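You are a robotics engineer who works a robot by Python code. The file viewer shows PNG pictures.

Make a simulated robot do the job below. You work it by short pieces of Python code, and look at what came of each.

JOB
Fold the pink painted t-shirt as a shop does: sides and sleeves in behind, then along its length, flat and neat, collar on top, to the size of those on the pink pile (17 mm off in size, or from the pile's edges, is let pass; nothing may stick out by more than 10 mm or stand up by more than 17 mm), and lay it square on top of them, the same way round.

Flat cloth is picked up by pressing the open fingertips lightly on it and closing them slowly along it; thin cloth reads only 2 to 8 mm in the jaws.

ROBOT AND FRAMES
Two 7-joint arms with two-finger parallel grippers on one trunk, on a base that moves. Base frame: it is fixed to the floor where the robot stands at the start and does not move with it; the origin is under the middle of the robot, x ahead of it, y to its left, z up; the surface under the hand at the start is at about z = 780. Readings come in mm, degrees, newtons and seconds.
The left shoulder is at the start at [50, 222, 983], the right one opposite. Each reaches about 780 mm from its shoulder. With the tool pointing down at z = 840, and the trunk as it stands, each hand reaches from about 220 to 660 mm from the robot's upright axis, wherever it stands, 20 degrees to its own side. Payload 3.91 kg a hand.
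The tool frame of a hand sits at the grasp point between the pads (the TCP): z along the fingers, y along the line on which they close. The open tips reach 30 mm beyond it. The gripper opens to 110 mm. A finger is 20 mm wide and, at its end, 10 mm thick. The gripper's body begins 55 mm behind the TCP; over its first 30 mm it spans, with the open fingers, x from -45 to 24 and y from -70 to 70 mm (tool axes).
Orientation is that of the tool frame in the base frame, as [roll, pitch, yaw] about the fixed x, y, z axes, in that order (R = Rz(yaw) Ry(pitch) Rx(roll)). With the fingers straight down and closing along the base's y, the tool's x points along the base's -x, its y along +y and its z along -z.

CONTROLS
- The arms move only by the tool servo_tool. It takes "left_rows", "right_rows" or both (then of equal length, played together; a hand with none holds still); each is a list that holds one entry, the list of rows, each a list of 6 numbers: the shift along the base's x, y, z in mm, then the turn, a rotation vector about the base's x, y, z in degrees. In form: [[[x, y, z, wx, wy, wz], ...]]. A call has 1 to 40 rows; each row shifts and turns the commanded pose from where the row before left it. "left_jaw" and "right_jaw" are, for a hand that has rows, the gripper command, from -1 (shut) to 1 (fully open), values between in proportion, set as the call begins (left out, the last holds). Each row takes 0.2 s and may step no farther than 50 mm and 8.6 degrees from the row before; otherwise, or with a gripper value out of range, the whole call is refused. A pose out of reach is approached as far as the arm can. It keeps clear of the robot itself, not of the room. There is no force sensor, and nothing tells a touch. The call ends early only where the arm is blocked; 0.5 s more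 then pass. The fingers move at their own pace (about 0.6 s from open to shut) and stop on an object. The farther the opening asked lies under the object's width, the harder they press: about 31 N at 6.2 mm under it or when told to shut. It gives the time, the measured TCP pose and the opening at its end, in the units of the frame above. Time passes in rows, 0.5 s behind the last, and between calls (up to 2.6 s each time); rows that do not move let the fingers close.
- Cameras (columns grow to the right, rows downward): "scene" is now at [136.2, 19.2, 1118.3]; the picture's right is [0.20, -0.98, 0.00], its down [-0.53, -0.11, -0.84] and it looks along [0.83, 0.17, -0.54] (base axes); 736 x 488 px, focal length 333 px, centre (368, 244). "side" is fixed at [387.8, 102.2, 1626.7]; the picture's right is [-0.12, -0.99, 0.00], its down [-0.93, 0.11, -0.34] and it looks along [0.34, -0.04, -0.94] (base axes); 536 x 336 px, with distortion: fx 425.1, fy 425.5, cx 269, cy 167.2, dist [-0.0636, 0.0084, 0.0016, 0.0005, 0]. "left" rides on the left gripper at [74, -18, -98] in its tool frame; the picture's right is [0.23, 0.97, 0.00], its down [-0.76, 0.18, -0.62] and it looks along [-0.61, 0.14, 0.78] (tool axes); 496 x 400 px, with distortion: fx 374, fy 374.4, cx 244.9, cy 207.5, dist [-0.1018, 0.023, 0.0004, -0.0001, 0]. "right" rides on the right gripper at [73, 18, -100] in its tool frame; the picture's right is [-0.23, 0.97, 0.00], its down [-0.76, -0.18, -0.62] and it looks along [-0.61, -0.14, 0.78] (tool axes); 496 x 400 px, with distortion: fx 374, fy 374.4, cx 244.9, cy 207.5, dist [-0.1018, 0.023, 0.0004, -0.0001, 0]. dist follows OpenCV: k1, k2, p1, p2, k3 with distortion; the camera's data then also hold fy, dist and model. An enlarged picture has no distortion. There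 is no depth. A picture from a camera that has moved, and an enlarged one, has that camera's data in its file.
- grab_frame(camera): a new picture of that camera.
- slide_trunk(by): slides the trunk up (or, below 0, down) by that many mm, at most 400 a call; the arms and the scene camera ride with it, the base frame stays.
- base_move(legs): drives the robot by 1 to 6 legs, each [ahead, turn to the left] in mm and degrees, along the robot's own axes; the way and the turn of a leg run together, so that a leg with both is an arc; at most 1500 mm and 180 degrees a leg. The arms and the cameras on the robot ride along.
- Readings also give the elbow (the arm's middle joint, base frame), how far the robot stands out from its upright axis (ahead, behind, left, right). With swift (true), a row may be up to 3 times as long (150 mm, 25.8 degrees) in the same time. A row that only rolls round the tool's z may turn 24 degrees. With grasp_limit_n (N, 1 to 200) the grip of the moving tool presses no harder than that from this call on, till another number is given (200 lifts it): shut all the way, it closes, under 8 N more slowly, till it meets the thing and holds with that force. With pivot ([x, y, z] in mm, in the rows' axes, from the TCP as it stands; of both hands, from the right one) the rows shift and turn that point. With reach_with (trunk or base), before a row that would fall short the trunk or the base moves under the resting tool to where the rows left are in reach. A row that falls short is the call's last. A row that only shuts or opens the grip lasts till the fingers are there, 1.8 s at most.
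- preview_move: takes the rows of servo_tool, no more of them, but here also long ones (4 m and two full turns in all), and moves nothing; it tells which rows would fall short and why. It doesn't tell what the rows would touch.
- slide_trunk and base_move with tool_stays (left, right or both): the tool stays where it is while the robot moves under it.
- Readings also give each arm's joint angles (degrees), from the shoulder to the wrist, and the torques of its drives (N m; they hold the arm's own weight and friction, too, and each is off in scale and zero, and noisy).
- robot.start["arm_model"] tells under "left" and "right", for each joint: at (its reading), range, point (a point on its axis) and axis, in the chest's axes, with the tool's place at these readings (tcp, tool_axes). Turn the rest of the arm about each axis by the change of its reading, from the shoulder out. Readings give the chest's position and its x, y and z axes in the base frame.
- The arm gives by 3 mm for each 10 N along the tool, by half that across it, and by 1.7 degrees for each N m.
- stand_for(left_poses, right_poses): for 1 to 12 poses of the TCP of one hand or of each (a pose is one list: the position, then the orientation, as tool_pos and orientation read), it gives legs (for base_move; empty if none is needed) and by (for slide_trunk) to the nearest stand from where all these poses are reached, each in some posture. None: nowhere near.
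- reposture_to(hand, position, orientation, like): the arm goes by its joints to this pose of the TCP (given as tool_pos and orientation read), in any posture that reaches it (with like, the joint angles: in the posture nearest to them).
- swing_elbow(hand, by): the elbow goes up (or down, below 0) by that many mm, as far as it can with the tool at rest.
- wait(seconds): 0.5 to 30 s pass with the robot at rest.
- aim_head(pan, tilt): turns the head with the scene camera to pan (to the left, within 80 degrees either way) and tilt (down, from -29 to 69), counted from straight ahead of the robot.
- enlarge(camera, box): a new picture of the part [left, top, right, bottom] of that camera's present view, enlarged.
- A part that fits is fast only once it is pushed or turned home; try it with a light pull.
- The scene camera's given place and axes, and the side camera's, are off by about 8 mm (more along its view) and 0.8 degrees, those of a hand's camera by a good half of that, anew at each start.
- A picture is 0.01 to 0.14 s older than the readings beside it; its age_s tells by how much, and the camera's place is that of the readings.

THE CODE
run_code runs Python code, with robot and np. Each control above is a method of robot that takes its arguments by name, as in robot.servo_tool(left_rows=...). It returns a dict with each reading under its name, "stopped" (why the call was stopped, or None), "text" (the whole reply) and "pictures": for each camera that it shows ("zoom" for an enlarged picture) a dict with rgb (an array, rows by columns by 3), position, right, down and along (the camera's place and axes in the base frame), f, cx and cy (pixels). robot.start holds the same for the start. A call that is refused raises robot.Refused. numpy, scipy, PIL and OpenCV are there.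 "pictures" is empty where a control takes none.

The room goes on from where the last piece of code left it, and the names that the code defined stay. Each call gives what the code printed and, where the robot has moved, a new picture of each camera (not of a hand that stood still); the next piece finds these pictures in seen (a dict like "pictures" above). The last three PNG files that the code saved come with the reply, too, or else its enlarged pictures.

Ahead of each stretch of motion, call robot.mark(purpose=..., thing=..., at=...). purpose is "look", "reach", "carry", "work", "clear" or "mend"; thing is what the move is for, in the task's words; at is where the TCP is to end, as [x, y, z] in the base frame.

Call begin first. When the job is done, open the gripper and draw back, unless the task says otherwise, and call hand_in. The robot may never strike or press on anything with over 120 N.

Request:
begin()

```text
The code runs in /workdir/runs/start0.
t: 0.0
left_tool_pos: [445.4, 256.6, 1040.2]
left_orientation: [180.0, 0.1, -179.9]
left_opening: 110.0
left_joint angles: [121.4, 44.6, -89.1, 82.3, -69.5, 115.2, -137.4]
left_joint torques: [11.32, -3.13, 4.66, -2.55, 0.18, -0.06, 0.09]
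left_elbow: [243.0, 417.0, 1101.0]
right_tool_pos: [446.2, -132.1, 1046.9]
right_orientation: [-179.9, -0.1, 179.9]
right_opening: 110.0
right_joint angles: [116.6, 27.1, -80.4, 78.3, -69.3, 115.2, -122.1]
right_joint torques: [10.48, -1.0, 4.82, -1.37, 0.03, -0.04, 0.03]
right_elbow: [294.0, -340.0, 1108.0]
trunk travel left (down, up): [-225.0, 257.0]
robot x, y, heading: [0.4, 0.2, 0.0]
stands out: [490.0, 290.0, 480.0, 410.0]
chest position: [-0.0, -0.0, 983.0]
chest axes: [[1.0, 0.0, 0.0], [0.0, 1.0, 0.0], [0.0, 0.0, 1.0]]
head pan, tilt: [11.3, 32.7]
at 0 s; pictures: scene, right, left, side
```

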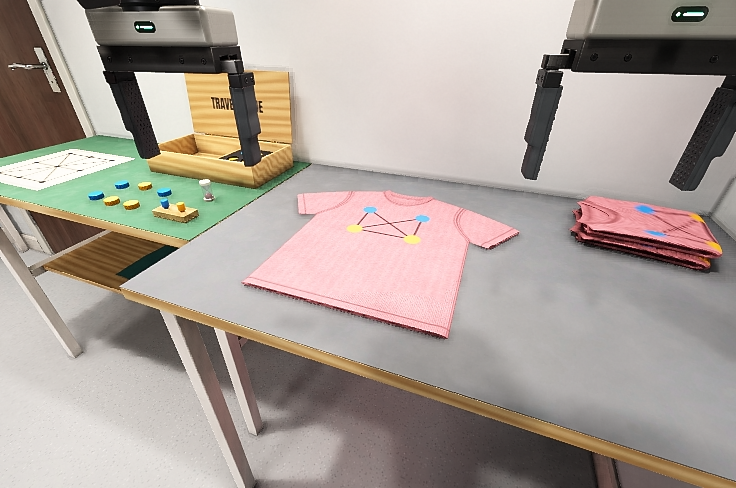

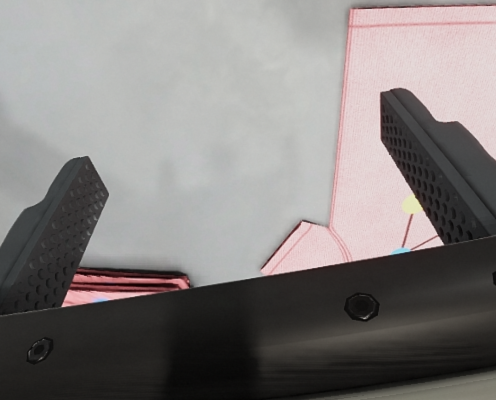

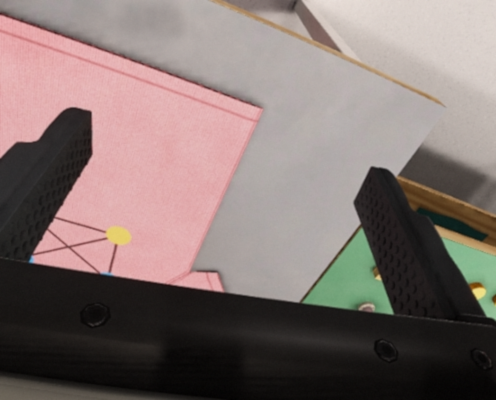

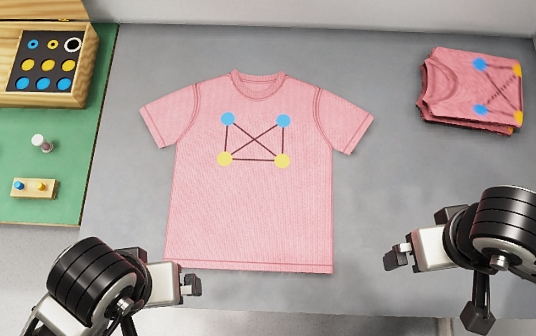

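```python
import json, pickle
from PIL import Image
print(robot.start.keys())
for k,v in robot.start['pictures'].items():
    print(k,{a:(b if a!='rgb' else b.shape) for a,b in v.items()})
print(robot.start['arm_model'])
def save(p,name): Image.fromarray(np.asarray(p['rgb']).astype(np.uint8)).save(name)
z1=robot.enlarge(camera='side',box=[400,30,536,150]); save(z1['pictures']['zoom'],'z1.png')
z2=robot.enlarge(camera='scene',box=[555,175,736,295]); save(z2['pictures']['zoom'],'z2.png')
z3=robot.enlarge(camera='side',box=[120,50,400,290]); save(z3['pictures']['zoom'],'z3.png')
for z in (z1,z2,z3):
    print({a:(b if a!='rgb' else b.shape) for a,b in z['pictures']['zoom'].items()})
```

```text
dict_keys(['stopped', 'text', 't', 'left_tool_pos', 'left_orientation', 'left_opening', 'left_joint angles', 'left_joint torques', 'left_elbow', 'right_tool_pos', 'right_orientation', 'right_opening', 'right_joint angles', 'right_joint torques', 'right_elbow', 'trunk travel left (down, up)', 'robot x, y, heading', 'stands out', 'chest position', 'chest axes', 'head pan, tilt', 'pictures', 'arm_model'])
scene {'position': array([ 136.2,   19.2, 1118.3]), 'right': array([ 0.1967, -0.9805,  0.    ]), 'down': array([-0.5292, -0.1062, -0.8418]), 'along': array([ 0.8254,  0.1656, -0.5397]), 'f': 333.0, 'cx': 368.0, 'cy': 244.0, 'age_s': 0.139, 'rgb': (488, 736, 3)}
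right {'position': array([ 373.1, -114.1, 1146.4]), 'right': array([ 0.2277,  0.9737, -0.0022]), 'down': array([ 0.7627, -0.1769,  0.622 ]), 'along': array([ 0.6054, -0.1434, -0.783 ]), 'f': 374.0, 'cx': 244.9, 'cy': 207.5, 'fy': 374.4, 'dist': array([-1.018e-01,  2.300e-02,  4.000e-04, -1.000e-04,  0.000e+00]), 'model': 'radial', 'age_s': 0.122, 'rgb': (400, 496, 3)}
left {'position': array([ 370.2,  238.3, 1139. ]), 'right': array([-0.2271,  0.9739, -0.0013]), 'down': array([0.7617, 0.1785, 0.6228]), 'along': array([ 0.6067,  0.1405, -0.7824]), 'f': 374.0, 'cx': 244.9, 'cy': 207.5, 'fy': 374.4, 'dist': array([-1.018e-01,  2.300e-02,  4.000e-04, -1.000e-04,  0.000e+00]), 'model': 'radial', 'age_s': 0.133, 'rgb': (400, 496, 3)}
side {'position': array([ 387.8,  102.2, 1626.7]), 'right': array([-0.1158, -0.9933,  0.    ]), 'down': array([-0.9341,  0.1089, -0.34  ]), 'along': array([ 0.3377, -0.0394, -0.9404]), 'f': 425.1, 'cx': 269.0, 'cy': 167.2, 'fy': 425.5, 'dist': array([-0.0636,  0.0084,  0.0016,  0.0005,  0.    ]), 'model': 'radial', 'age_s': 0.135, 'rgb': (336, 536, 3)}
{'left': {'at': [121.43, 44.57, -89.09, 82.29, -69.55, 115.18, -137.4], 'range': [[-66.0, 170.0], [-23.0, 147.0], [-147.0, 147.0], [2.0, 144.0], [-164.0, 164.0], [-115.0, 115.0], [-172.0, 172.0]], 'point': [[50.0, 157.8, 0.0], [50.0, 222.2, 0.0], [104.3, 284.9, 33.2], [242.7, 416.9, 118.2], [314.6, 376.3, 163.8], [445.1, 256.5, 247.2], [445.2, 256.5, 192.2]], 'axis': [[0.0, -1.0, 0.0], [-0.5215, 0.0, 0.8532], [-0.6078, -0.7018, -0.3715], [0.531, -0.0113, -0.8473], [-0.6666, 0.6117, -0.4259], [0.6757, 0.7372, 0.0012], [-0.0012, -0.0004, 1.0]], 'slides': [False, False, False, False, False, False, False], 'tcp': [445.4, 256.6, 57.2], 'tool_axes': [[-1.0, -0.0016, -0.0012], [-0.0016, 1.0, 0.0004], [0.0012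, 0.0004, -1.0]]}, 'right': {'at': [116.55, 27.09, -80.37, 78.27, -69.35, 115.22, -122.07], 'range': [[-66.0, 170.0], [-23.0, 147.0], [-147.0, 147.0], [2.0, 144.0], [-164.0, 164.0], [-115.0, 115.0], [-172.0, 172.0]], 'point': [[50.0, -157.8, 0.0], [50.0, -222.2, 0.0], [121.1, -262.9, 35.5], [293.5, -340.2, 125.4], [352.2, -282.0, 170.9], [446.6, -131.9, 253.9], [446.5, -131.9, 198.9]], 'axis': [[0.0, -1.0, 0.0], [0.447, 0.0, -0.8945], [0.7964, -0.4554, 0.398], [-0.5089, -0.149, 0.8479], [0.4819, 0.7668, 0.424], [-0.8469, 0.5317, 0.0011], [-0.0022, -0.0015, -1.0]], 'slides': [False, False, False, False, False, False, False], 'tcp': [446.2, -132.1, 63.9], 'tool_axes': [[-1.0, 0.0009, 0.0022], [0.0009, 1.0, -0.0015], [-0.0022, -0.0015, -1.0]]}}
{'position': array([ 387.8,  102.2, 1626.7]), 'right': array([-0.1158, -0.9933,  0.    ]), 'down': array([-0.9341,  0.1089, -0.34  ]), 'along': array([ 0.3377, -0.0394, -0.9404]), 'f': 1132.3, 'cx': -223.0, 'cy': 378.1, 'age_s': 0.135, 'rgb': (332, 536, 3)}
{'position': array([ 136.2,   19.2, 1118.3]), 'right': array([ 0.1967, -0.9805,  0.    ]), 'down': array([-0.5292, -0.1062, -0.8418]), 'along': array([ 0.8254,  0.1656, -0.5397]), 'f': 1354.0, 'cx': -760.4, 'cy': 280.6, 'age_s': 0.139, 'rgb': (488, 736, 3)}
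{'position': array([ 387.8,  102.2, 1626.7]), 'right': array([-0.1158, -0.9933,  0.    ]), 'down': array([-0.9341,  0.1089, -0.34  ]), 'along': array([ 0.3377, -0.0394, -0.9404]), 'f': 580.6, 'cx': 280.7, 'cy': 162.3, 'age_s': 0.135, 'rgb': (332, 536, 3)}
at 0 s; pictures: z1.png, z2.png, z3.png
```

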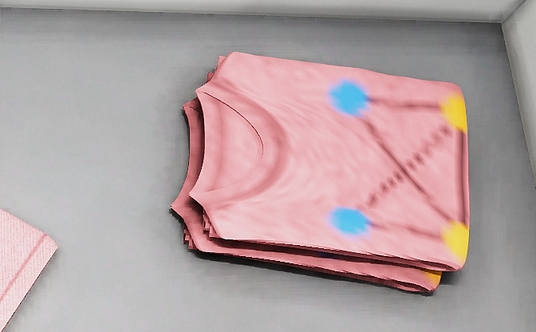

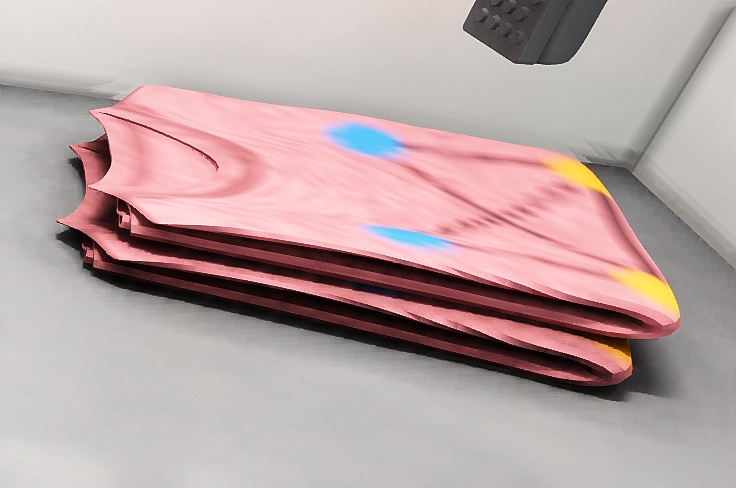

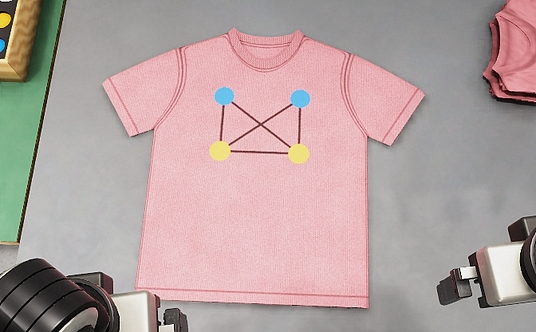

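```python
import cv2
def cam_R(p): return np.array([p['right'],p['down'],p['along']],float)
def Kd(p):
    K=np.array([[p['f'],0,p['cx']],[0,p.get('fy',p['f']),p['cy']],[0,0,1.]])
    d=np.array(p.get('dist',np.zeros(5)),float)
    return K,d
def proj(p,P):
    P=np.asarray(P,float); sh=P.shape[:-1]
    Q=(P.reshape(-1,3)-p['position'])@cam_R(p).T
    K,d=Kd(p)
    x=Q[:,0]/Q[:,2]; y=Q[:,1]/Q[:,2]; r2=x*x+y*y
    rad=1+d[0]*r2+d[1]*r2*r2+d[4]*r2**3
    xd=x*rad+2*d[2]*x*y+d[3]*(r2+2*x*x); yd=y*rad+d[2]*(r2+2*y*y)+2*d[3]*x*y
    uv=np.stack([K[0,0]*xd+K[0,2],K[1,1]*yd+K[1,2]],-1)
    uv[(Q[:,2]<=1)|(r2>3)]=-1e4
    return uv.reshape(*sh,2)
def ray(p,u,v):
    K,d=Kd(p)
    n=cv2.undistortPoints(np.array([[[u,v]]],float),K,d)[0,0]
    r=np.array([n[0],n[1],1.])@cam_R(p)
    return r/np.linalg.norm(r)
def onz(p,u,v,z=780):
    r=ray(p,u,v); return p['position']+r*(z-p['position'][2])/r[2]
def tri(obs):
    A=np.zeros((3,3));b=np.zeros(3)
    for p,u,v in obs:
        r=ray(p,u,v);M=np.eye(3)-np.outer(r,r);A+=M;b+=M@p['position']
    X=np.linalg.solve(A,b)
    return X,[float(np.linalg.norm(np.cross(X-p['position'],ray(p,u,v)))) for p,u,v in obs]
def ortho(p,x0,x1,y0,y1,z=780,s=1.5,grid=50,name=None):
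    # picture: up = +x, left = +y
    H=int((x1-x0)*s);W=int((y1-y0)*s)
    X=x1-np.arange(H)/s;Y=y1-np.arange(W)/s
    P=np.stack([np.repeat(X[:,None],W,1),np.repeat(Y[None],H,0),np.full((H,W),z,float)],-1)
    uv=proj(p,P).astype(np.float32)
    im=cv2.remap(np.asarray(p['rgb']).astype(np.uint8),uv[...,0],uv[...,1],cv2.INTER_CUBIC)
    im=im.copy()
    if grid:
        ov=im.copy()
        for x in np.arange(np.ceil(x0/grid)*grid,x1,grid):
            r=int(round((x1-x)*s));cv2.line(ov,(0,r),(W,r),(0,0,255),1);cv2.putText(im,str(int(x)),(2,r-2),0,0.4,(255,255,0),1);cv2.putText(ov,str(int(x)),(2,r-2),0,0.4,(255,255,0),1)
        for y in np.arange(np.ceil(y0/grid)*grid,y1,grid):
            c=int(round((y1-y)*s));cv2.line(ov,(c,0),(c,H),(0,0,255),1);cv2.putText(im,str(int(y)),(c+2,12),0,0.4,(255,255,0),1);cv2.putText(ov,str(int(y)),(c+2,12),0,0.4,(255,255,0),1)
        im=cv2.addWeighted(im,0.7,ov,0.3,0)
    if name: Image.fromarray(im).save(name)
    return im
S0=robot.start['pictures']
ortho(S0['side'],300,1000,-550,550,s=1.1,name='o1.png')
ortho(S0['scene'],300,1000,-550,550,s=1.1,name='o2.png')
```

```text
at 0 s; pictures: o1.png, o2.png
```

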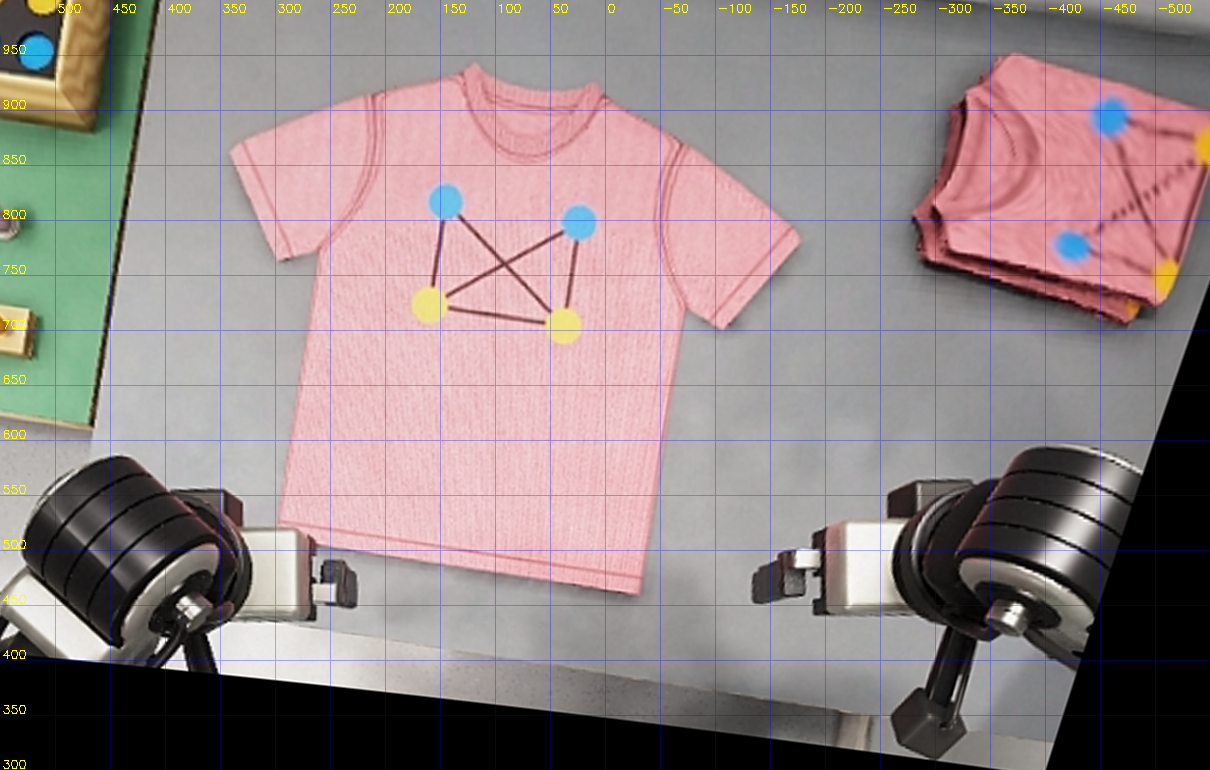

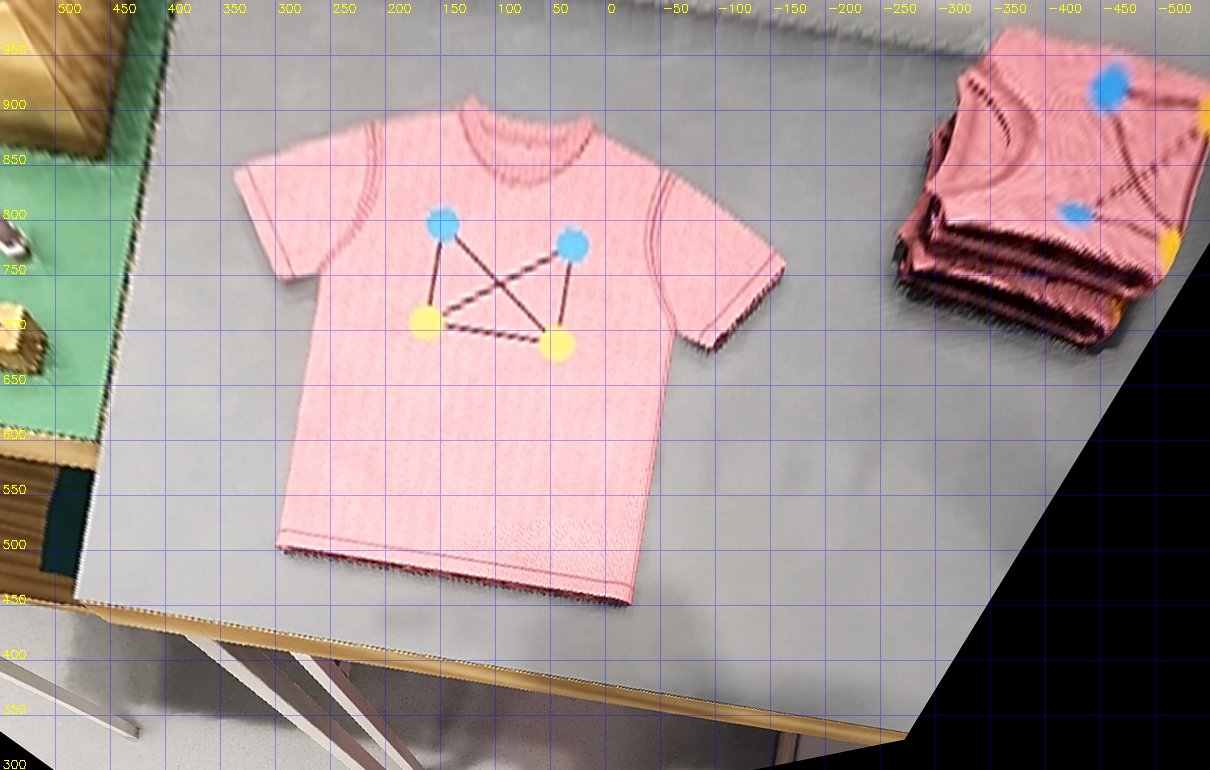

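```python
ortho(S0['left'],300,1000,-550,550,s=1.1,name='o1.png')
ortho(S0['right'],300,1000,-550,550,s=1.1,name='o2.png')
ortho(S0['side'],200,1150,-750,700,s=0.8,name='o3.png',grid=100)
```

```text
at 0 s; pictures: o1.png, o2.png, o3.png
```

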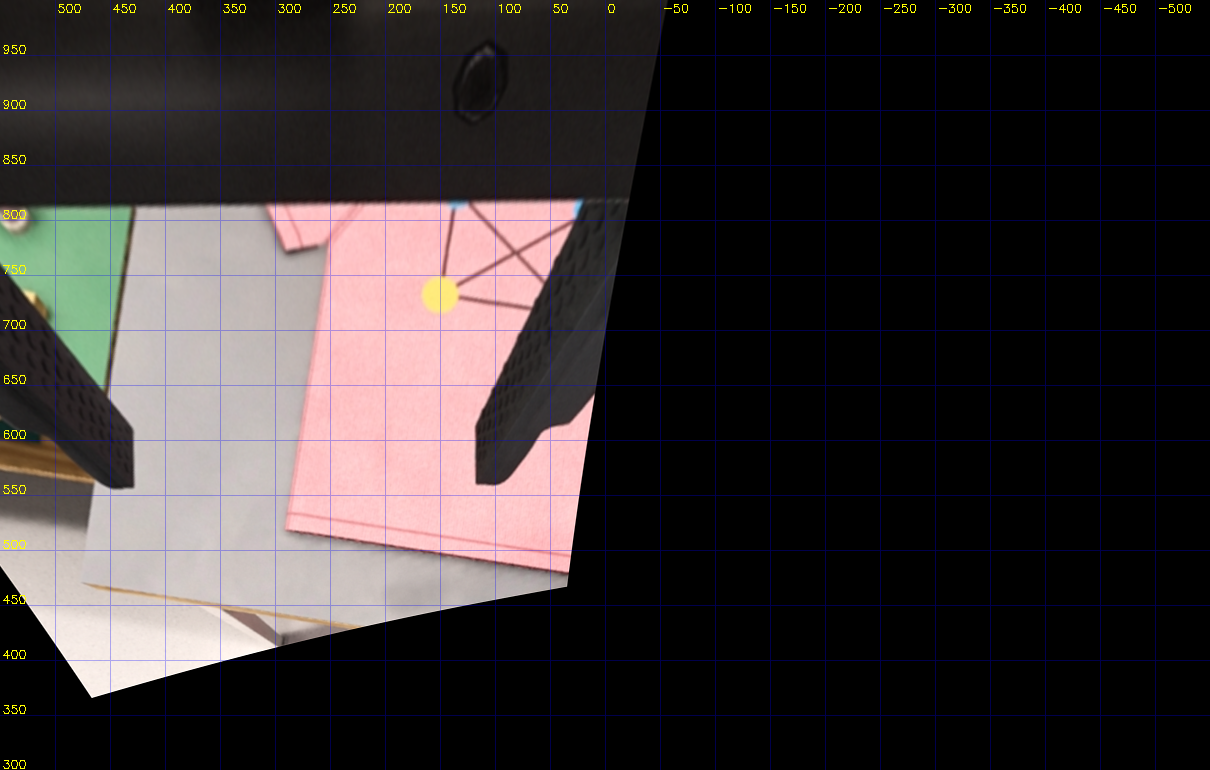

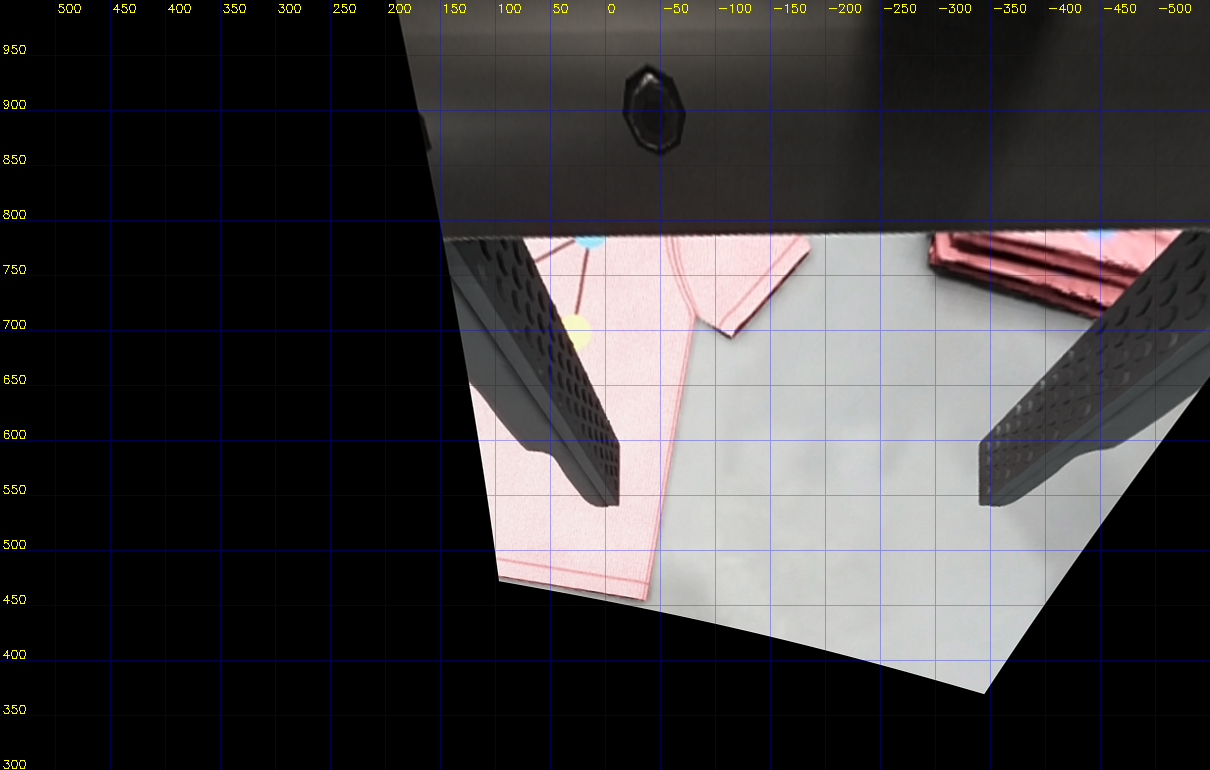

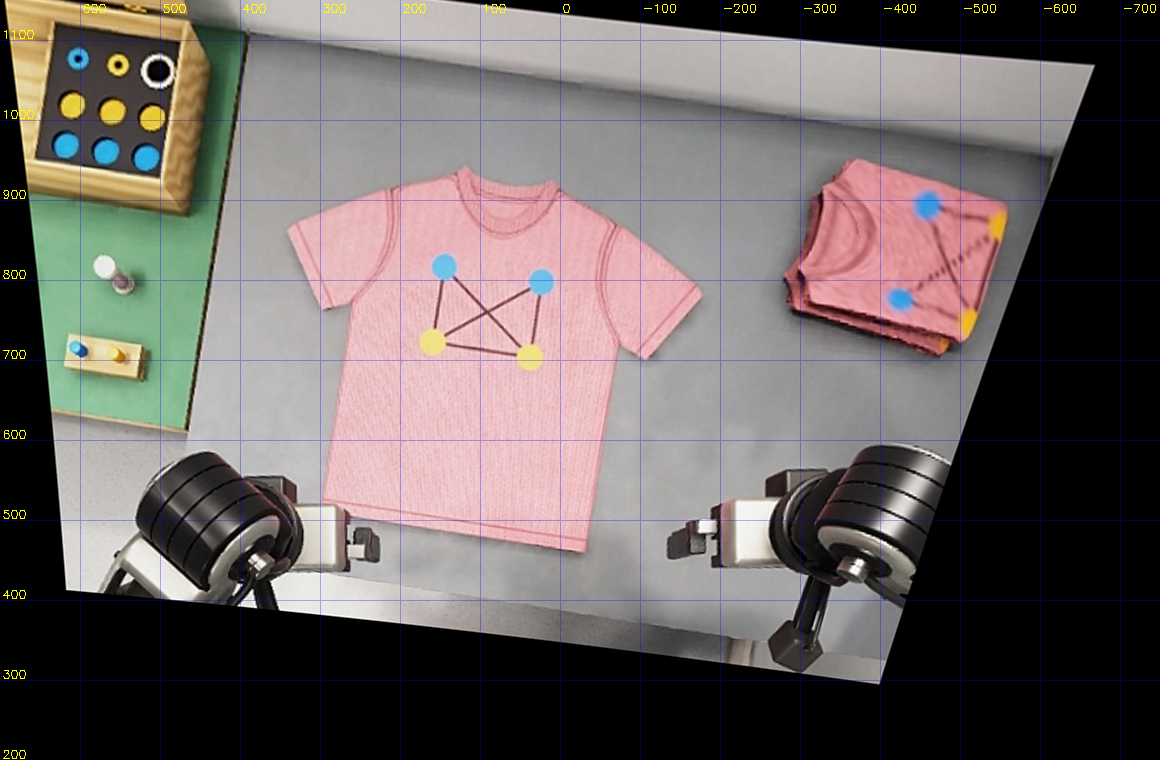

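```python
def zoom(cam,box,name=None):
    p=robot.enlarge(camera=cam,box=box)['pictures']['zoom']
    if name: save(p,name)
    return p
za=zoom('scene',[370,275,490,355],'z1.png')
zb=zoom('scene',[430,190,550,270],'z2.png')
zc=zoom('scene',[335,170,455,250],'z3.png')
```

```text
at 0 s; pictures: z1.png, z2.png, z3.png
```

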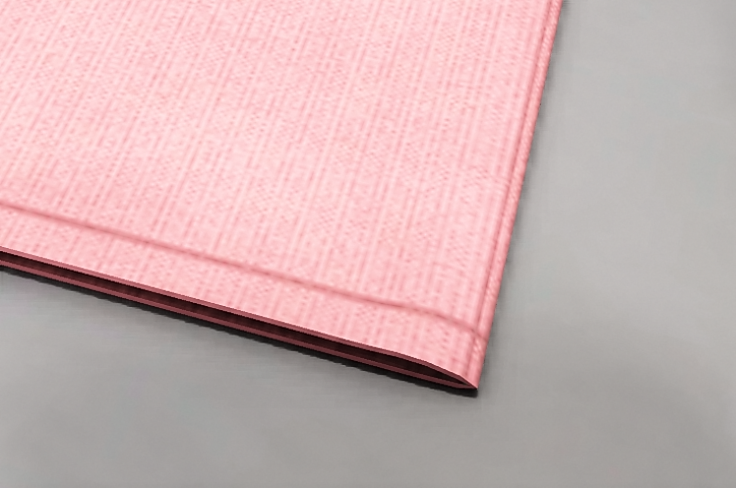

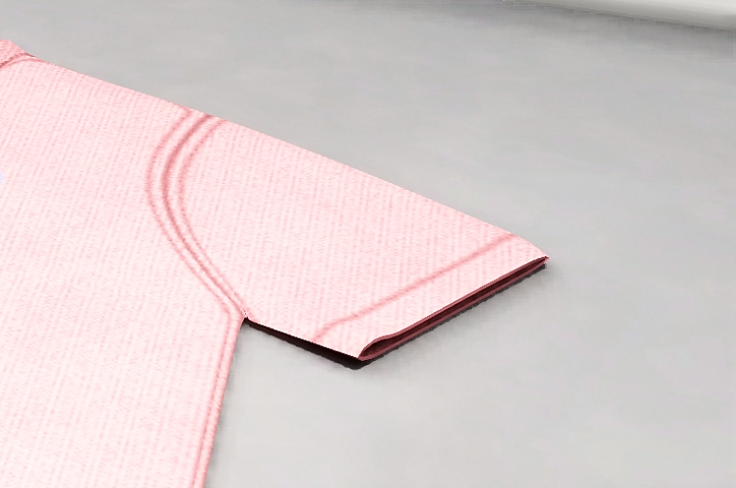

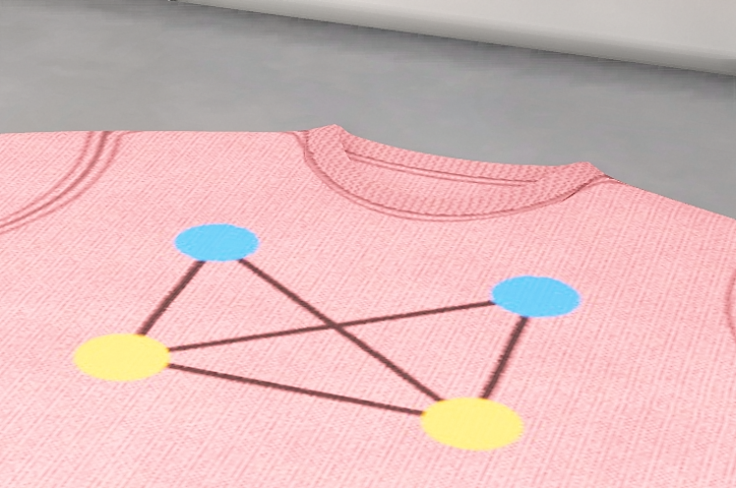

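```python
def up(p,k=2,name=None,step=50):
    im=cv2.resize(np.asarray(p['rgb']).astype(np.uint8),None,fx=k,fy=k,interpolation=cv2.INTER_CUBIC)
    if name: Image.fromarray(im).save(name)
    return im
def blobs(p,col,minA=15):
    im=np.asarray(p['rgb']).astype(int);r,g,b=im[...,0],im[...,1],im[...,2]
    m={'blue':(b-r>30)&(b>150),'yellow':(g-b>35)&(r>180)&(g>170)}[col]
    n,l,st,c=cv2.connectedComponentsWithStats(m.astype(np.uint8))
    return [(round(c[i][0],2),round(c[i][1],2),int(st[i][4])) for i in range(1,n) if st[i][4]>minA]
zs1=zoom('side',[130,60,265,170],'z1.png')
zs2=zoom('side',[255,60,390,170],'z2.png')
zs3=zoom('side',[140,220,440,320],'z3.png')
for z in (zs1,zs2,zs3,zc): print(z['rgb'].shape,blobs(z,'blue'),blobs(z,'yellow'))
print(blobs(S0['left'],'yellow'))
```

```text
(332, 536, 3) [(np.float64(360.13), np.float64(178.51), 1322), (np.float64(521.71), np.float64(184.25), 1029)] [(np.float64(350.76), np.float64(297.71), 1429), (np.float64(519.24), np.float64(303.91), 1248)]
(332, 536, 3) [(np.float64(148.83), np.float64(183.92), 1331), (np.float64(1.26), np.float64(177.96), 69)] [(np.float64(144.92), np.float64(303.92), 1454)]
(332, 536, 3) [] [(np.float64(151.13), np.float64(8.26), 460), (np.float64(252.76), np.float64(10.48), 542)]
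(488, 736, 3) [(np.float64(216.52), np.float64(242.27), 2534), (np.float64(535.17), np.float64(296.26), 2909)] [(np.float64(121.55), np.float64(356.84), 3650), (np.float64(471.69), np.float64(423.37), 4316)]
[(np.float64(118.02), np.float64(234.99), 384), (np.float64(464.25), np.float64(241.69), 285), (np.float64(377.95), np.float64(277.63), 19), (np.float64(479.32), np.float64(292.48), 120)]
at 0 s; pictures: z1.png, z2.png, z3.png
```

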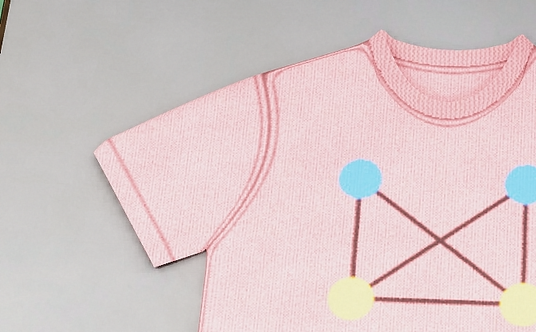

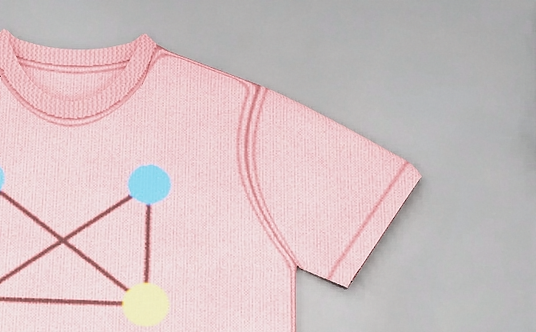

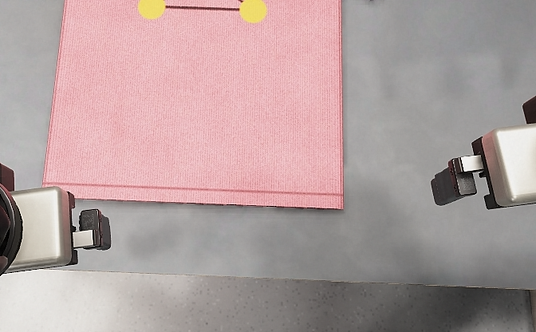

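```python
zf1=zoom('scene',[115,100,295,220],'z1.png')
zf2=zoom('scene',[510,110,720,250],'z2.png')
a=up(S0['left'],2);b=up(S0['right'],2)
Image.fromarray(np.hstack([a[:660],b[:660]])).save('z3.png')
from scipy.spatial.transform import Rotation as Rot
def Rrpy(o): return Rot.from_euler('xyz',o,degrees=True).as_matrix()
def tips(st,h,op=None):
    R=Rrpy(st[h+'_orientation']);p=np.array(st[h+'_tool_pos']);o=(st[h+'_opening'] if op is None else op)/2
    return {(sx,sy):p+R@np.array([10*sx,o*sy,30]) for sx in(1,-1) for sy in (1,-1)}
for h,z in (('left',zf1),('right',zf2)):
    for k,P in tips(robot.start,h).items(): print(h,k,P.round(1),proj(z,P).round(1),(proj(S0[h],P)*2).round(1),proj(zs3,P).round(1))
```

```text
left (1, 1) [ 435.4  311.6 1010.2] [158.6 209. ] [767.2 329.3] [-41.8 260.7]
left (1, -1) [ 435.5  201.6 1010.2] [547.  235.5] [216.7 214.5] [ 98.3 243.6]
left (-1, 1) [ 455.4  311.6 1010.2] [211.7 187. ] [727.4 404.8] [-41.7 234.5]
left (-1, -1) [ 455.5  201.6 1010.2] [584.6 211.1] [215.4 306.3] [ 96.8 217.7]
right (1, 1) [ 436.2  -77.1 1016.8] [128.8 211.3] [765.5 202.7] [446.2 200.1]
right (1, -1) [ 436.1 -187.1 1017. ] [638.7 244. ] [212.3 318.9] [580.7 184.1]
right (-1, 1) [ 456.2  -77.2 1016.8] [110.1 184.9] [766.8 295.8] [440.9 174.9]
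right (-1, -1) [ 456.1 -187.2 1017. ] [589.2 213.9] [252.3 395.3] [574.  159.3]
at 0 s; pictures: z1.png, z2.png, z3.png
```

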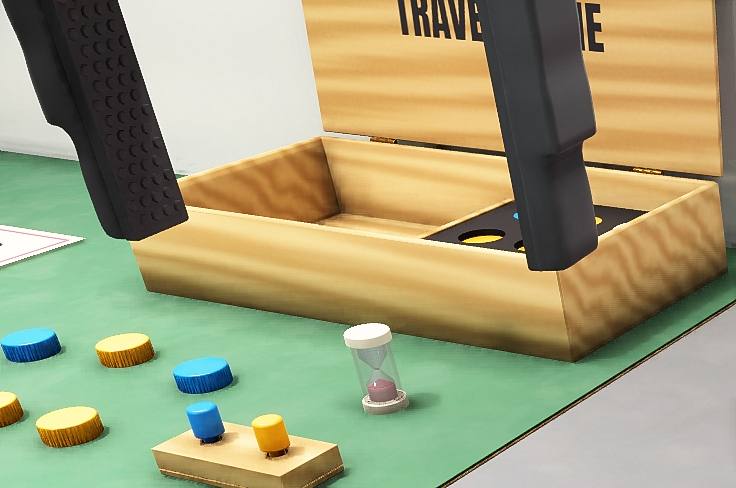

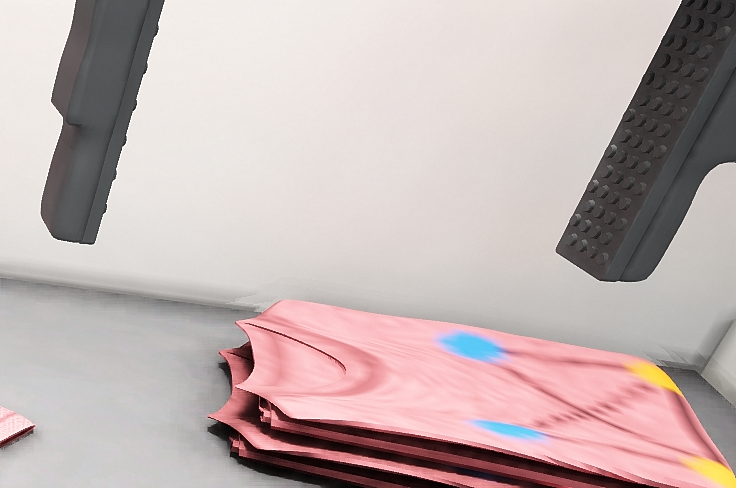

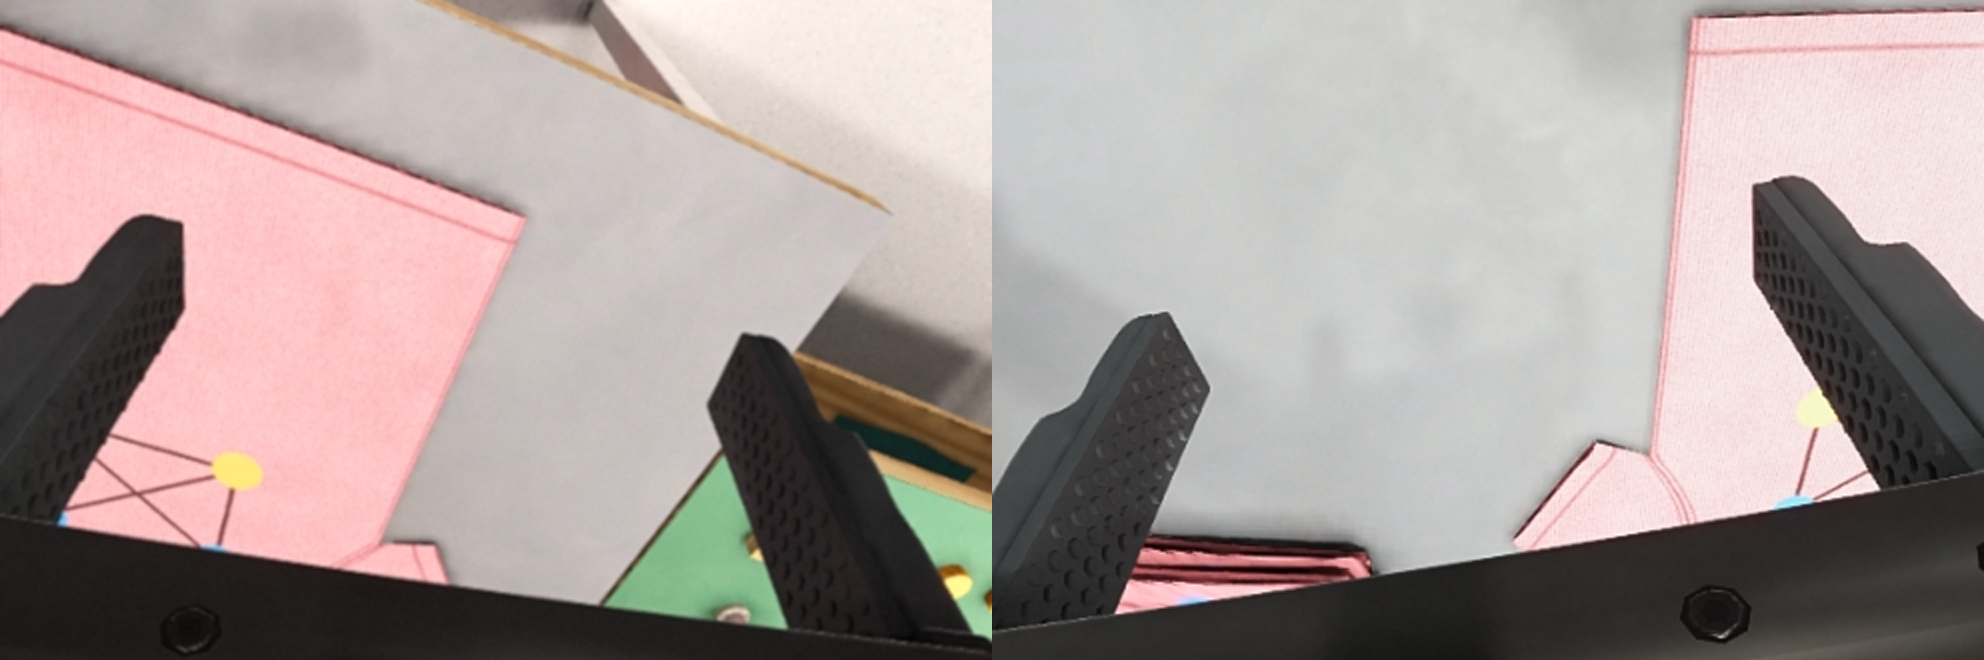

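```python
from scipy.optimize import least_squares
zd=zoom('scene',[110,250,290,330],'z1.png')
ze=zoom('scene',[280,175,400,255],'z2.png')
CAL={c:np.zeros(6) for c in('scene','side','left','right')}
def fix(p,cam,cal=None):
    c=(cal or CAL)[cam];R=cam_R(p)
    U,_,Vt=np.linalg.svd(R);R=U@Vt
    q=dict(p);q['position']=np.asarray(p['position'])+c[:3]@R
    R2=Rot.from_rotvec(np.radians(c[3:])).as_matrix()@R
    q['right'],q['down'],q['along']=R2
    return q
h2=lambda u,v:((u+.5)/2-.5,(v+.5)/2-.5)
TL=tips(robot.start,'left');TR=tips(robot.start,'right')
known=[('scene',zf1,TL[1,1],(131,240),3),('scene',zf1,TL[-1,1],(188,218),3),('scene',zf1,TL[1,-1],(528,269),3),
('scene',zf2,TR[1,1],(95,243),3),('scene',zf2,TR[1,-1],(603,281),3),('scene',zf2,TR[-1,-1],(556,250),3),
('left',S0['left'],TL[1,1],h2(744,334),2),('left',S0['left'],TL[-1,1],h2(707,404),2),('left',S0['left'],TL[1,-1],h2(182,222),2),('left',S0['left'],TL[-1,-1],h2(185,306),2),
('right',S0['right'],TR[1,1],h2(761,185),2),('right',S0['right'],TR[-1,1],h2(761,276),2),('right',S0['right'],TR[1,-1],h2(176,312),2),('right',S0['right'],TR[-1,-1],h2(218,389),2)]
L,Rr=S0['left'],S0['right']
feat={'hemR':(4,[('scene',za,(477,388)),('side',zs3,(343,209)),('right',Rr,h2(701,17))]),
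'hemL':(4,[('left',L,h2(526,216)),('scene',S0['scene'],(243,283))]),
'slRlow':(4,[('scene',zb,(360,360)),('side',zs2,(347,289)),('right',Rr,h2(606,442))]),
'slRtip':(4,[('scene',zb,(549,258)),('side',zs2,(422,176)),('right',Rr,h2(521,541))]),
'pitR':(4,[('scene',zb,(246,318)),('side',zs2,(298,267)),('right',Rr,h2(659,455))]),
'slLlow':(4,[('side',zs1,(155,268)),('left',L,h2(435,545))]),
'pitL':(4,[('side',zs1,(206,250)),('left',L,h2(384,543))]),
'yL':(7,[('side',zs1,(350.76,297.71)),('scene',zc,(121.55,356.84)),('left',L,(118.02,234.99))]),
'yR':(7,[('side',zs2,(144.92,303.92)),('scene',zc,(471.69,423.37))]),
'bL':(7,[('side',zs1,(360.13,178.51)),('scene',zc,(216.52,242.27))]),
'bR':(7,[('side',zs2,(148.83,183.92)),('scene',zc,(535.17,296.26))]),
'colL':(4,[('side',zs1,(383,30)),('scene',zc,(338,124))]),
'colR':(4,[('side',zs2,(146,34)),('scene',zc,(591,162))])}
def bundle(feat,known,zprior=(780,5),verbose=True):
    cams=list(CAL);names=list(feat)
    x0=[np.concatenate([CAL[c] for c in cams]),[zprior[0]]]
    for n in names:
        c,p,uv=feat[n][1][0];x0.append(onz(fix(p,c),*uv,785))
    x0=np.concatenate(x0)
    def res(x):
        cal={c:x[6*i:6*i+6] for i,c in enumerate(cams)};r=[]
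        for c in cams:
            s=np.array([6,6,10,.6,.6,.6]) if c in('scene','side') else np.array([3.5,3.5,6,.35,.35,.35])
            r+=list(cal[c]/s)
        r.append((x[24]-zprior[0])/zprior[1])
        for c,p,P,uv,s in known: r+=list((proj(fix(p,c,cal),P)-uv)/s)
        for i,n in enumerate(names):
            P=x[25+3*i:28+3*i]
            if feat[n][0] is not None: r.append((P[2]-x[24]-feat[n][0])/1.0)
            for c,p,uv in feat[n][1]: r+=list((proj(fix(p,c,cal),P)-uv)/(0.7 if p['f']<500 else 1.2))
        return np.array(r)
    s=least_squares(res,x0);x=s.x
    cov=np.linalg.inv(s.jac.T@s.jac);sd=np.sqrt(np.diag(cov))
    cal={c:x[6*i:6*i+6] for i,c in enumerate(cams)}
    pts={n:x[25+3*i:28+3*i] for i,n in enumerate(names)}
    if verbose:
        print('cost',s.cost,len(s.fun),'table z',x[24].round(1),'+-',sd[24].round(1))
        for c in cams: print(c,cal[c].round(2))
        for i,n in enumerate(names): print(n,pts[n].round(1),sd[25+3*i:28+3*i].round(1))
        print(np.round(s.fun[25:],1))
    return cal,pts,x[24]
cal,pts,zt=bundle(feat,known)
```

```text
cost 23.46449954513169 128 table z 776.5 +- 1.7
scene [ 4.89 -4.97 -0.86 -0.54 -0.29  0.07]
side [ 1.2  -1.15  5.89 -0.11  0.02 -0.26]
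left [ 5.75 -0.25  2.39 -0.2   0.13 -0.14]
right [ 2.29  0.36  7.83  0.42 -0.71 -0.42]
hemR [462.8 -31.3 780.6] [1.3 0.5 1.6]
hemL [516.  295.3 780.5] [1.5 1.2 1.8]
slRlow [ 699.9 -107.8  781.7] [2.6 1.  1.8]
slRtip [ 781.1 -178.2  780.3] [3.2 1.4 1.9]
pitR [720.5 -75.2 780.7] [2.7 0.9 1.8]
slLlow [765.3 294.6 780.9] [3.2 1.7 1.9]
pitL [774.5 258.4 780.1] [3.2 1.5 1.9]
yL [723.6 156.8 783.4] [2.8 0.9 1.8]
yR [704.5  36.8 783. ] [2.7 0.7 1.8]
bL [816.7 141.9 783.1] [3.3 1.1 1.9]
bR [797.3  21.7 782.9] [3.2 0.9 1.8]
colL [943.  113.4 780.7] [4.1 1.3 2. ]
colR [925.8   6.2 780.3] [4.  1.2 2. ]
[ 1.3  0.1  0.4 -0.1 -1.9 -0.1  1.4  0.6 -0.5 -0.4 -0.7 -0.5  0.4 -0.6
  0.   1.1  0.4 -1.2 -0.   1.  -0.7 -0.9 -0.3  1.1 -0.2 -0.8  0.5  0.1
  0.1  0.2  0.2  0.  -0.3  0.7  0.2  0.  -0.4  0.3 -0.6  0.4  1.2 -0.5
  0.6  0.5 -0.8 -0.5 -0.  -0.2  0.6  0.1 -0.7  0.1  1.   0.2  0.2  0.1
  0.1 -0.6  0.1 -0.3  0.1  0.4 -0.  -0.6  0.2 -0.9 -0.4 -0.8  0.4 -1.
  0.3 -0.1  0.1  0.4  0.3 -0.2  0.8  0.  -0.5  0.2  0.3 -0.  -0.3 -0.4
  0.2  0.2 -0.1 -0.3 -0.6  0.1  0.4 -0.  -0.4  0.2  0.3 -0.2 -0.2  0.1
 -0.2  0.8 -0.1 -0.4 -0.1]
at 0 s; pictures: z1.png, z2.png
```

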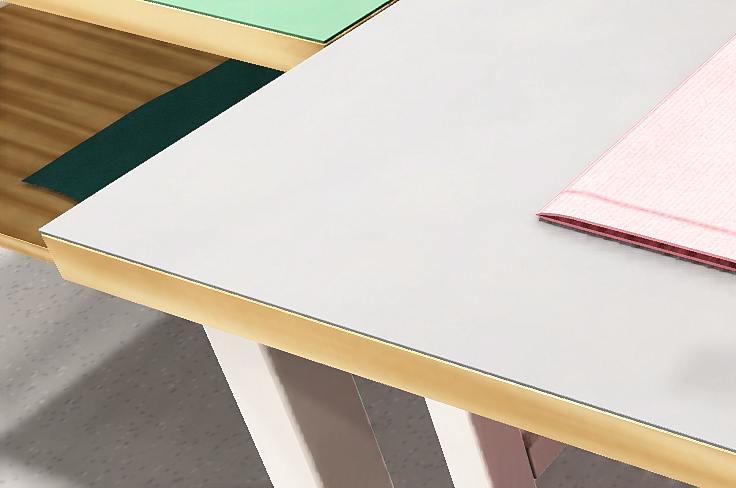

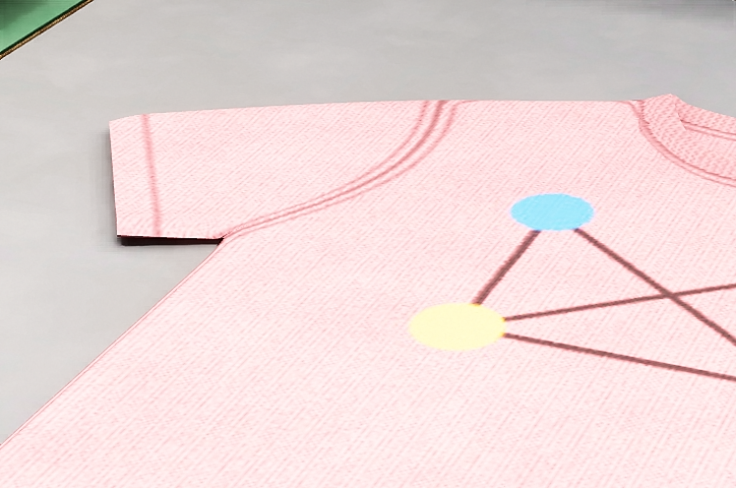

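```python
p1=z1['pictures']['zoom'];p2=z2['pictures']['zoom']
feat['hemL']=(4,[('left',L,h2(526,216)),('scene',zd,(537,214))])
feat['slLlow'][1].append(('scene',ze,(118,236)))
feat['pitL'][1].append(('scene',ze,(223,238)))
feat['slLtip']=(4,[('side',zs1,(94,152)),('scene',ze,(109,121))])
feat['tcorner']=(0,[('scene',zd,(40,230)),('left',L,h2(890,213))])
for n,a,b in [('P_colfar',(196,91),(90,111)),('P_colnear',(189,194),(89,187)),('P_shnear',(222,238),(155,223)),('P_shfar',(234,52),(143,86)),
 ('P_bluenear',(349,221),(406,238)),('P_bluefar',(348,98),(364,141)),('Q_colnear',(170,207),(56,221)),('Q_colfar',(183,105),(69,146))]:
    feat[n]=(None,[('side',p1,a),('scene',p2,b)])
cal,pts,zt=bundle(feat,known,zprior=(780,3))
CAL.update(cal)
P1=fix(p1,'side');P2=fix(p2,'scene')
for n,a,b in [('foldnear',(462,268),(680,325)),('foldfar',(461,85),(575,158)),('Qfoldnear',(437,288),(632,372)),('Qhemnear',(188,249),(83,267)),('Phemnear',(208,236),(119,226)),('corner',(501,22),(632,168))]:
    print(n,tri([(P1,*a),(P2,*b)]))
sd_=fix(S0['side'],'side');sc_=fix(S0['scene'],'scene')
for uv in [(120,24),(300,30),(450,36)]: print('back',onz(sd_,*uv,zt).round())
for uv in [(240,323),(450,392),(700,475)]: print('front',onz(sc_,*uv,zt).round())
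print('right',onz(P2,632,168,zt),onz(P2,736,272,zt),onz(P1,501,22,zt),onz(P1,535,190,zt))
ortho(P1,640,1020,-620,-220,z=820,s=2.4,name='o1.png',grid=20);
```

```text
cost 35.94342004806015 174 table z 777.7 +- 1.3
scene [ 4.3  -4.54 -0.53 -0.6  -0.38  0.18]
side [ 3.93 -3.1   6.11 -0.    0.16 -0.34]
left [ 5.54 -0.23  0.75 -0.06  0.06 -0.61]
right [ 2.34  0.25  7.64  0.48 -0.69 -0.42]
hemR [462.6 -31.5 781.3] [1.2 0.5 1.3]
hemL [515.9 296.5 781.6] [1.4 1.1 1.4]
slRlow [ 699.4 -108.   782.9] [2.4 0.9 1.5]
slRtip [ 780.3 -178.2  781.8] [2.9 1.2 1.6]
pitR [720.  -75.5 781.8] [2.4 0.8 1.5]
slLlow [765.6 293.9 782.6] [2.7 1.4 1.5]
pitL [775.1 257.2 781.1] [2.7 1.2 1.5]
yL [723.5 156.2 784. ] [2.4 0.9 1.4]
yR [704.2  36.3 783.9] [2.4 0.7 1.5]
bL [816.4 141.3 783.9] [2.9 1.  1.5]
bR [796.9  21.3 783.9] [2.8 0.9 1.5]
colL [942.4 112.7 781.7] [3.6 1.2 1.6]
colR [925.    5.7 781.6] [3.5 1.1 1.6]
slLtip [864.1 335.8 782.2] [3.3 1.7 1.6]
tcorner [470.9 483.4 778.5] [1.5 2.  1.5]
P_colfar [ 895.3 -313.3  809.9] [3.9 2.1 2. ]
P_colnear [ 801.2 -284.5  808.8] [3.3 1.8 1.8]
P_shnear [ 756.7 -297.5  814.7] [3.1 1.8 1.8]
P_shfar [ 926.7 -349.9  814.5] [4.1 2.3 2.1]
P_bluenear [ 757.  -399.8  818.6] [3.3 2.4 1.8]
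P_bluefar [ 868.8 -433.5  816.5] [4.  2.7 2. ]
Q_colnear [ 801.6 -275.7  788.3] [3.4 1.8 2. ]
Q_colfar [ 896.9 -310.   787.5] [4.  2.1 2.1]
[ 1.  -0.7  0.1 -0.9 -1.9 -0.7  1.6  0.8 -0.4  0.1 -0.7  0.1 -0.4 -1.4
 -0.6  0.2  0.8 -0.5  0.6  1.5 -0.8 -0.9 -0.4  1.1 -0.1 -0.8  0.6  0.1
 -0.3  0.3  0.  -0.  -0.1  0.7 -0.  -0.1 -0.3  0.1 -0.2  0.   1.2 -0.6
  0.6  0.6 -0.7 -0.5  0.1  0.1  0.5  0.3 -0.4 -0.1  1.   0.3  0.1  0.1
  0.  -0.5  0.2 -0.3  0.2  1.  -0.3 -0.9 -0.2 -0.8 -0.1  0.4 -0.6 -0.2
 -0.1 -1.8  0.3 -0.7  0.  -0.7  0.1  0.8  0.2 -0.4  0.4  0.3 -0.8  0.2
  0.5 -0.  -0.5 -0.8  0.2  0.4 -0.  -0.5 -0.7  0.1  0.5 -0.  -0.5  0.
  0.3 -0.1 -0.2  0.  -0.1  0.8 -0.1 -0.4 -0.   0.6 -0.1 -0.3 -0.   0.4
  0.8  0.9  0.7  1.5  0.3  0.1  0.  -0.1  0.   0.3  0.  -0.1  0.  -0.3
 -0.   0.2 -0.  -2.3 -0.2  1.4 -0.   0.5  0.1 -0.2 -0.   0.7  0.1 -0.4
 -0.   0.3  0.  -0.2  0.  -0.  -0.   0.  -0. ]
foldnear (array([ 707.81687984, -478.31545298,  814.55170888]), [0.7891226866673146, 0.7891226866672492])
foldfar (array([ 869.91030216, -529.89347719,  816.22029442]), [0.040909708575644965, 0.04090970857554298])
Qfoldnear (array([ 701.43535568, -467.59694434,  793.6770779 ]), [0.6668509280771433, 0.6668509280771476])
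Qhemnear (array([ 764.3092994 , -280.55363721,  784.12279498]), [1.9855331211054672, 1.9855331211054519])
Phemnear (array([ 762.73814278, -288.07908208,  808.6519493 ]), [1.9385259654168479, 1.9385259654167097])
corner (array([ 950.93567129, -617.60942256,  778.79506154]), [1.884509356046382, 1.88450935604644])
back [1112.  383.  778.]
back [1036.  -52.  778.]
back [ 978. -411.  778.]
front [437. 256. 778.]
front [386. -34. 778.]
front [ 345. -261.  778.]
right [ 954.31120081 -622.45926396  777.6777179 ] [ 836.02503567 -598.57396978  777.6777179 ] [ 952.11286925 -616.46214649  777.6777179 ] [ 784.92206053 -587.88089682  777.6777179 ]
at 0 s; pictures: o1.png
```

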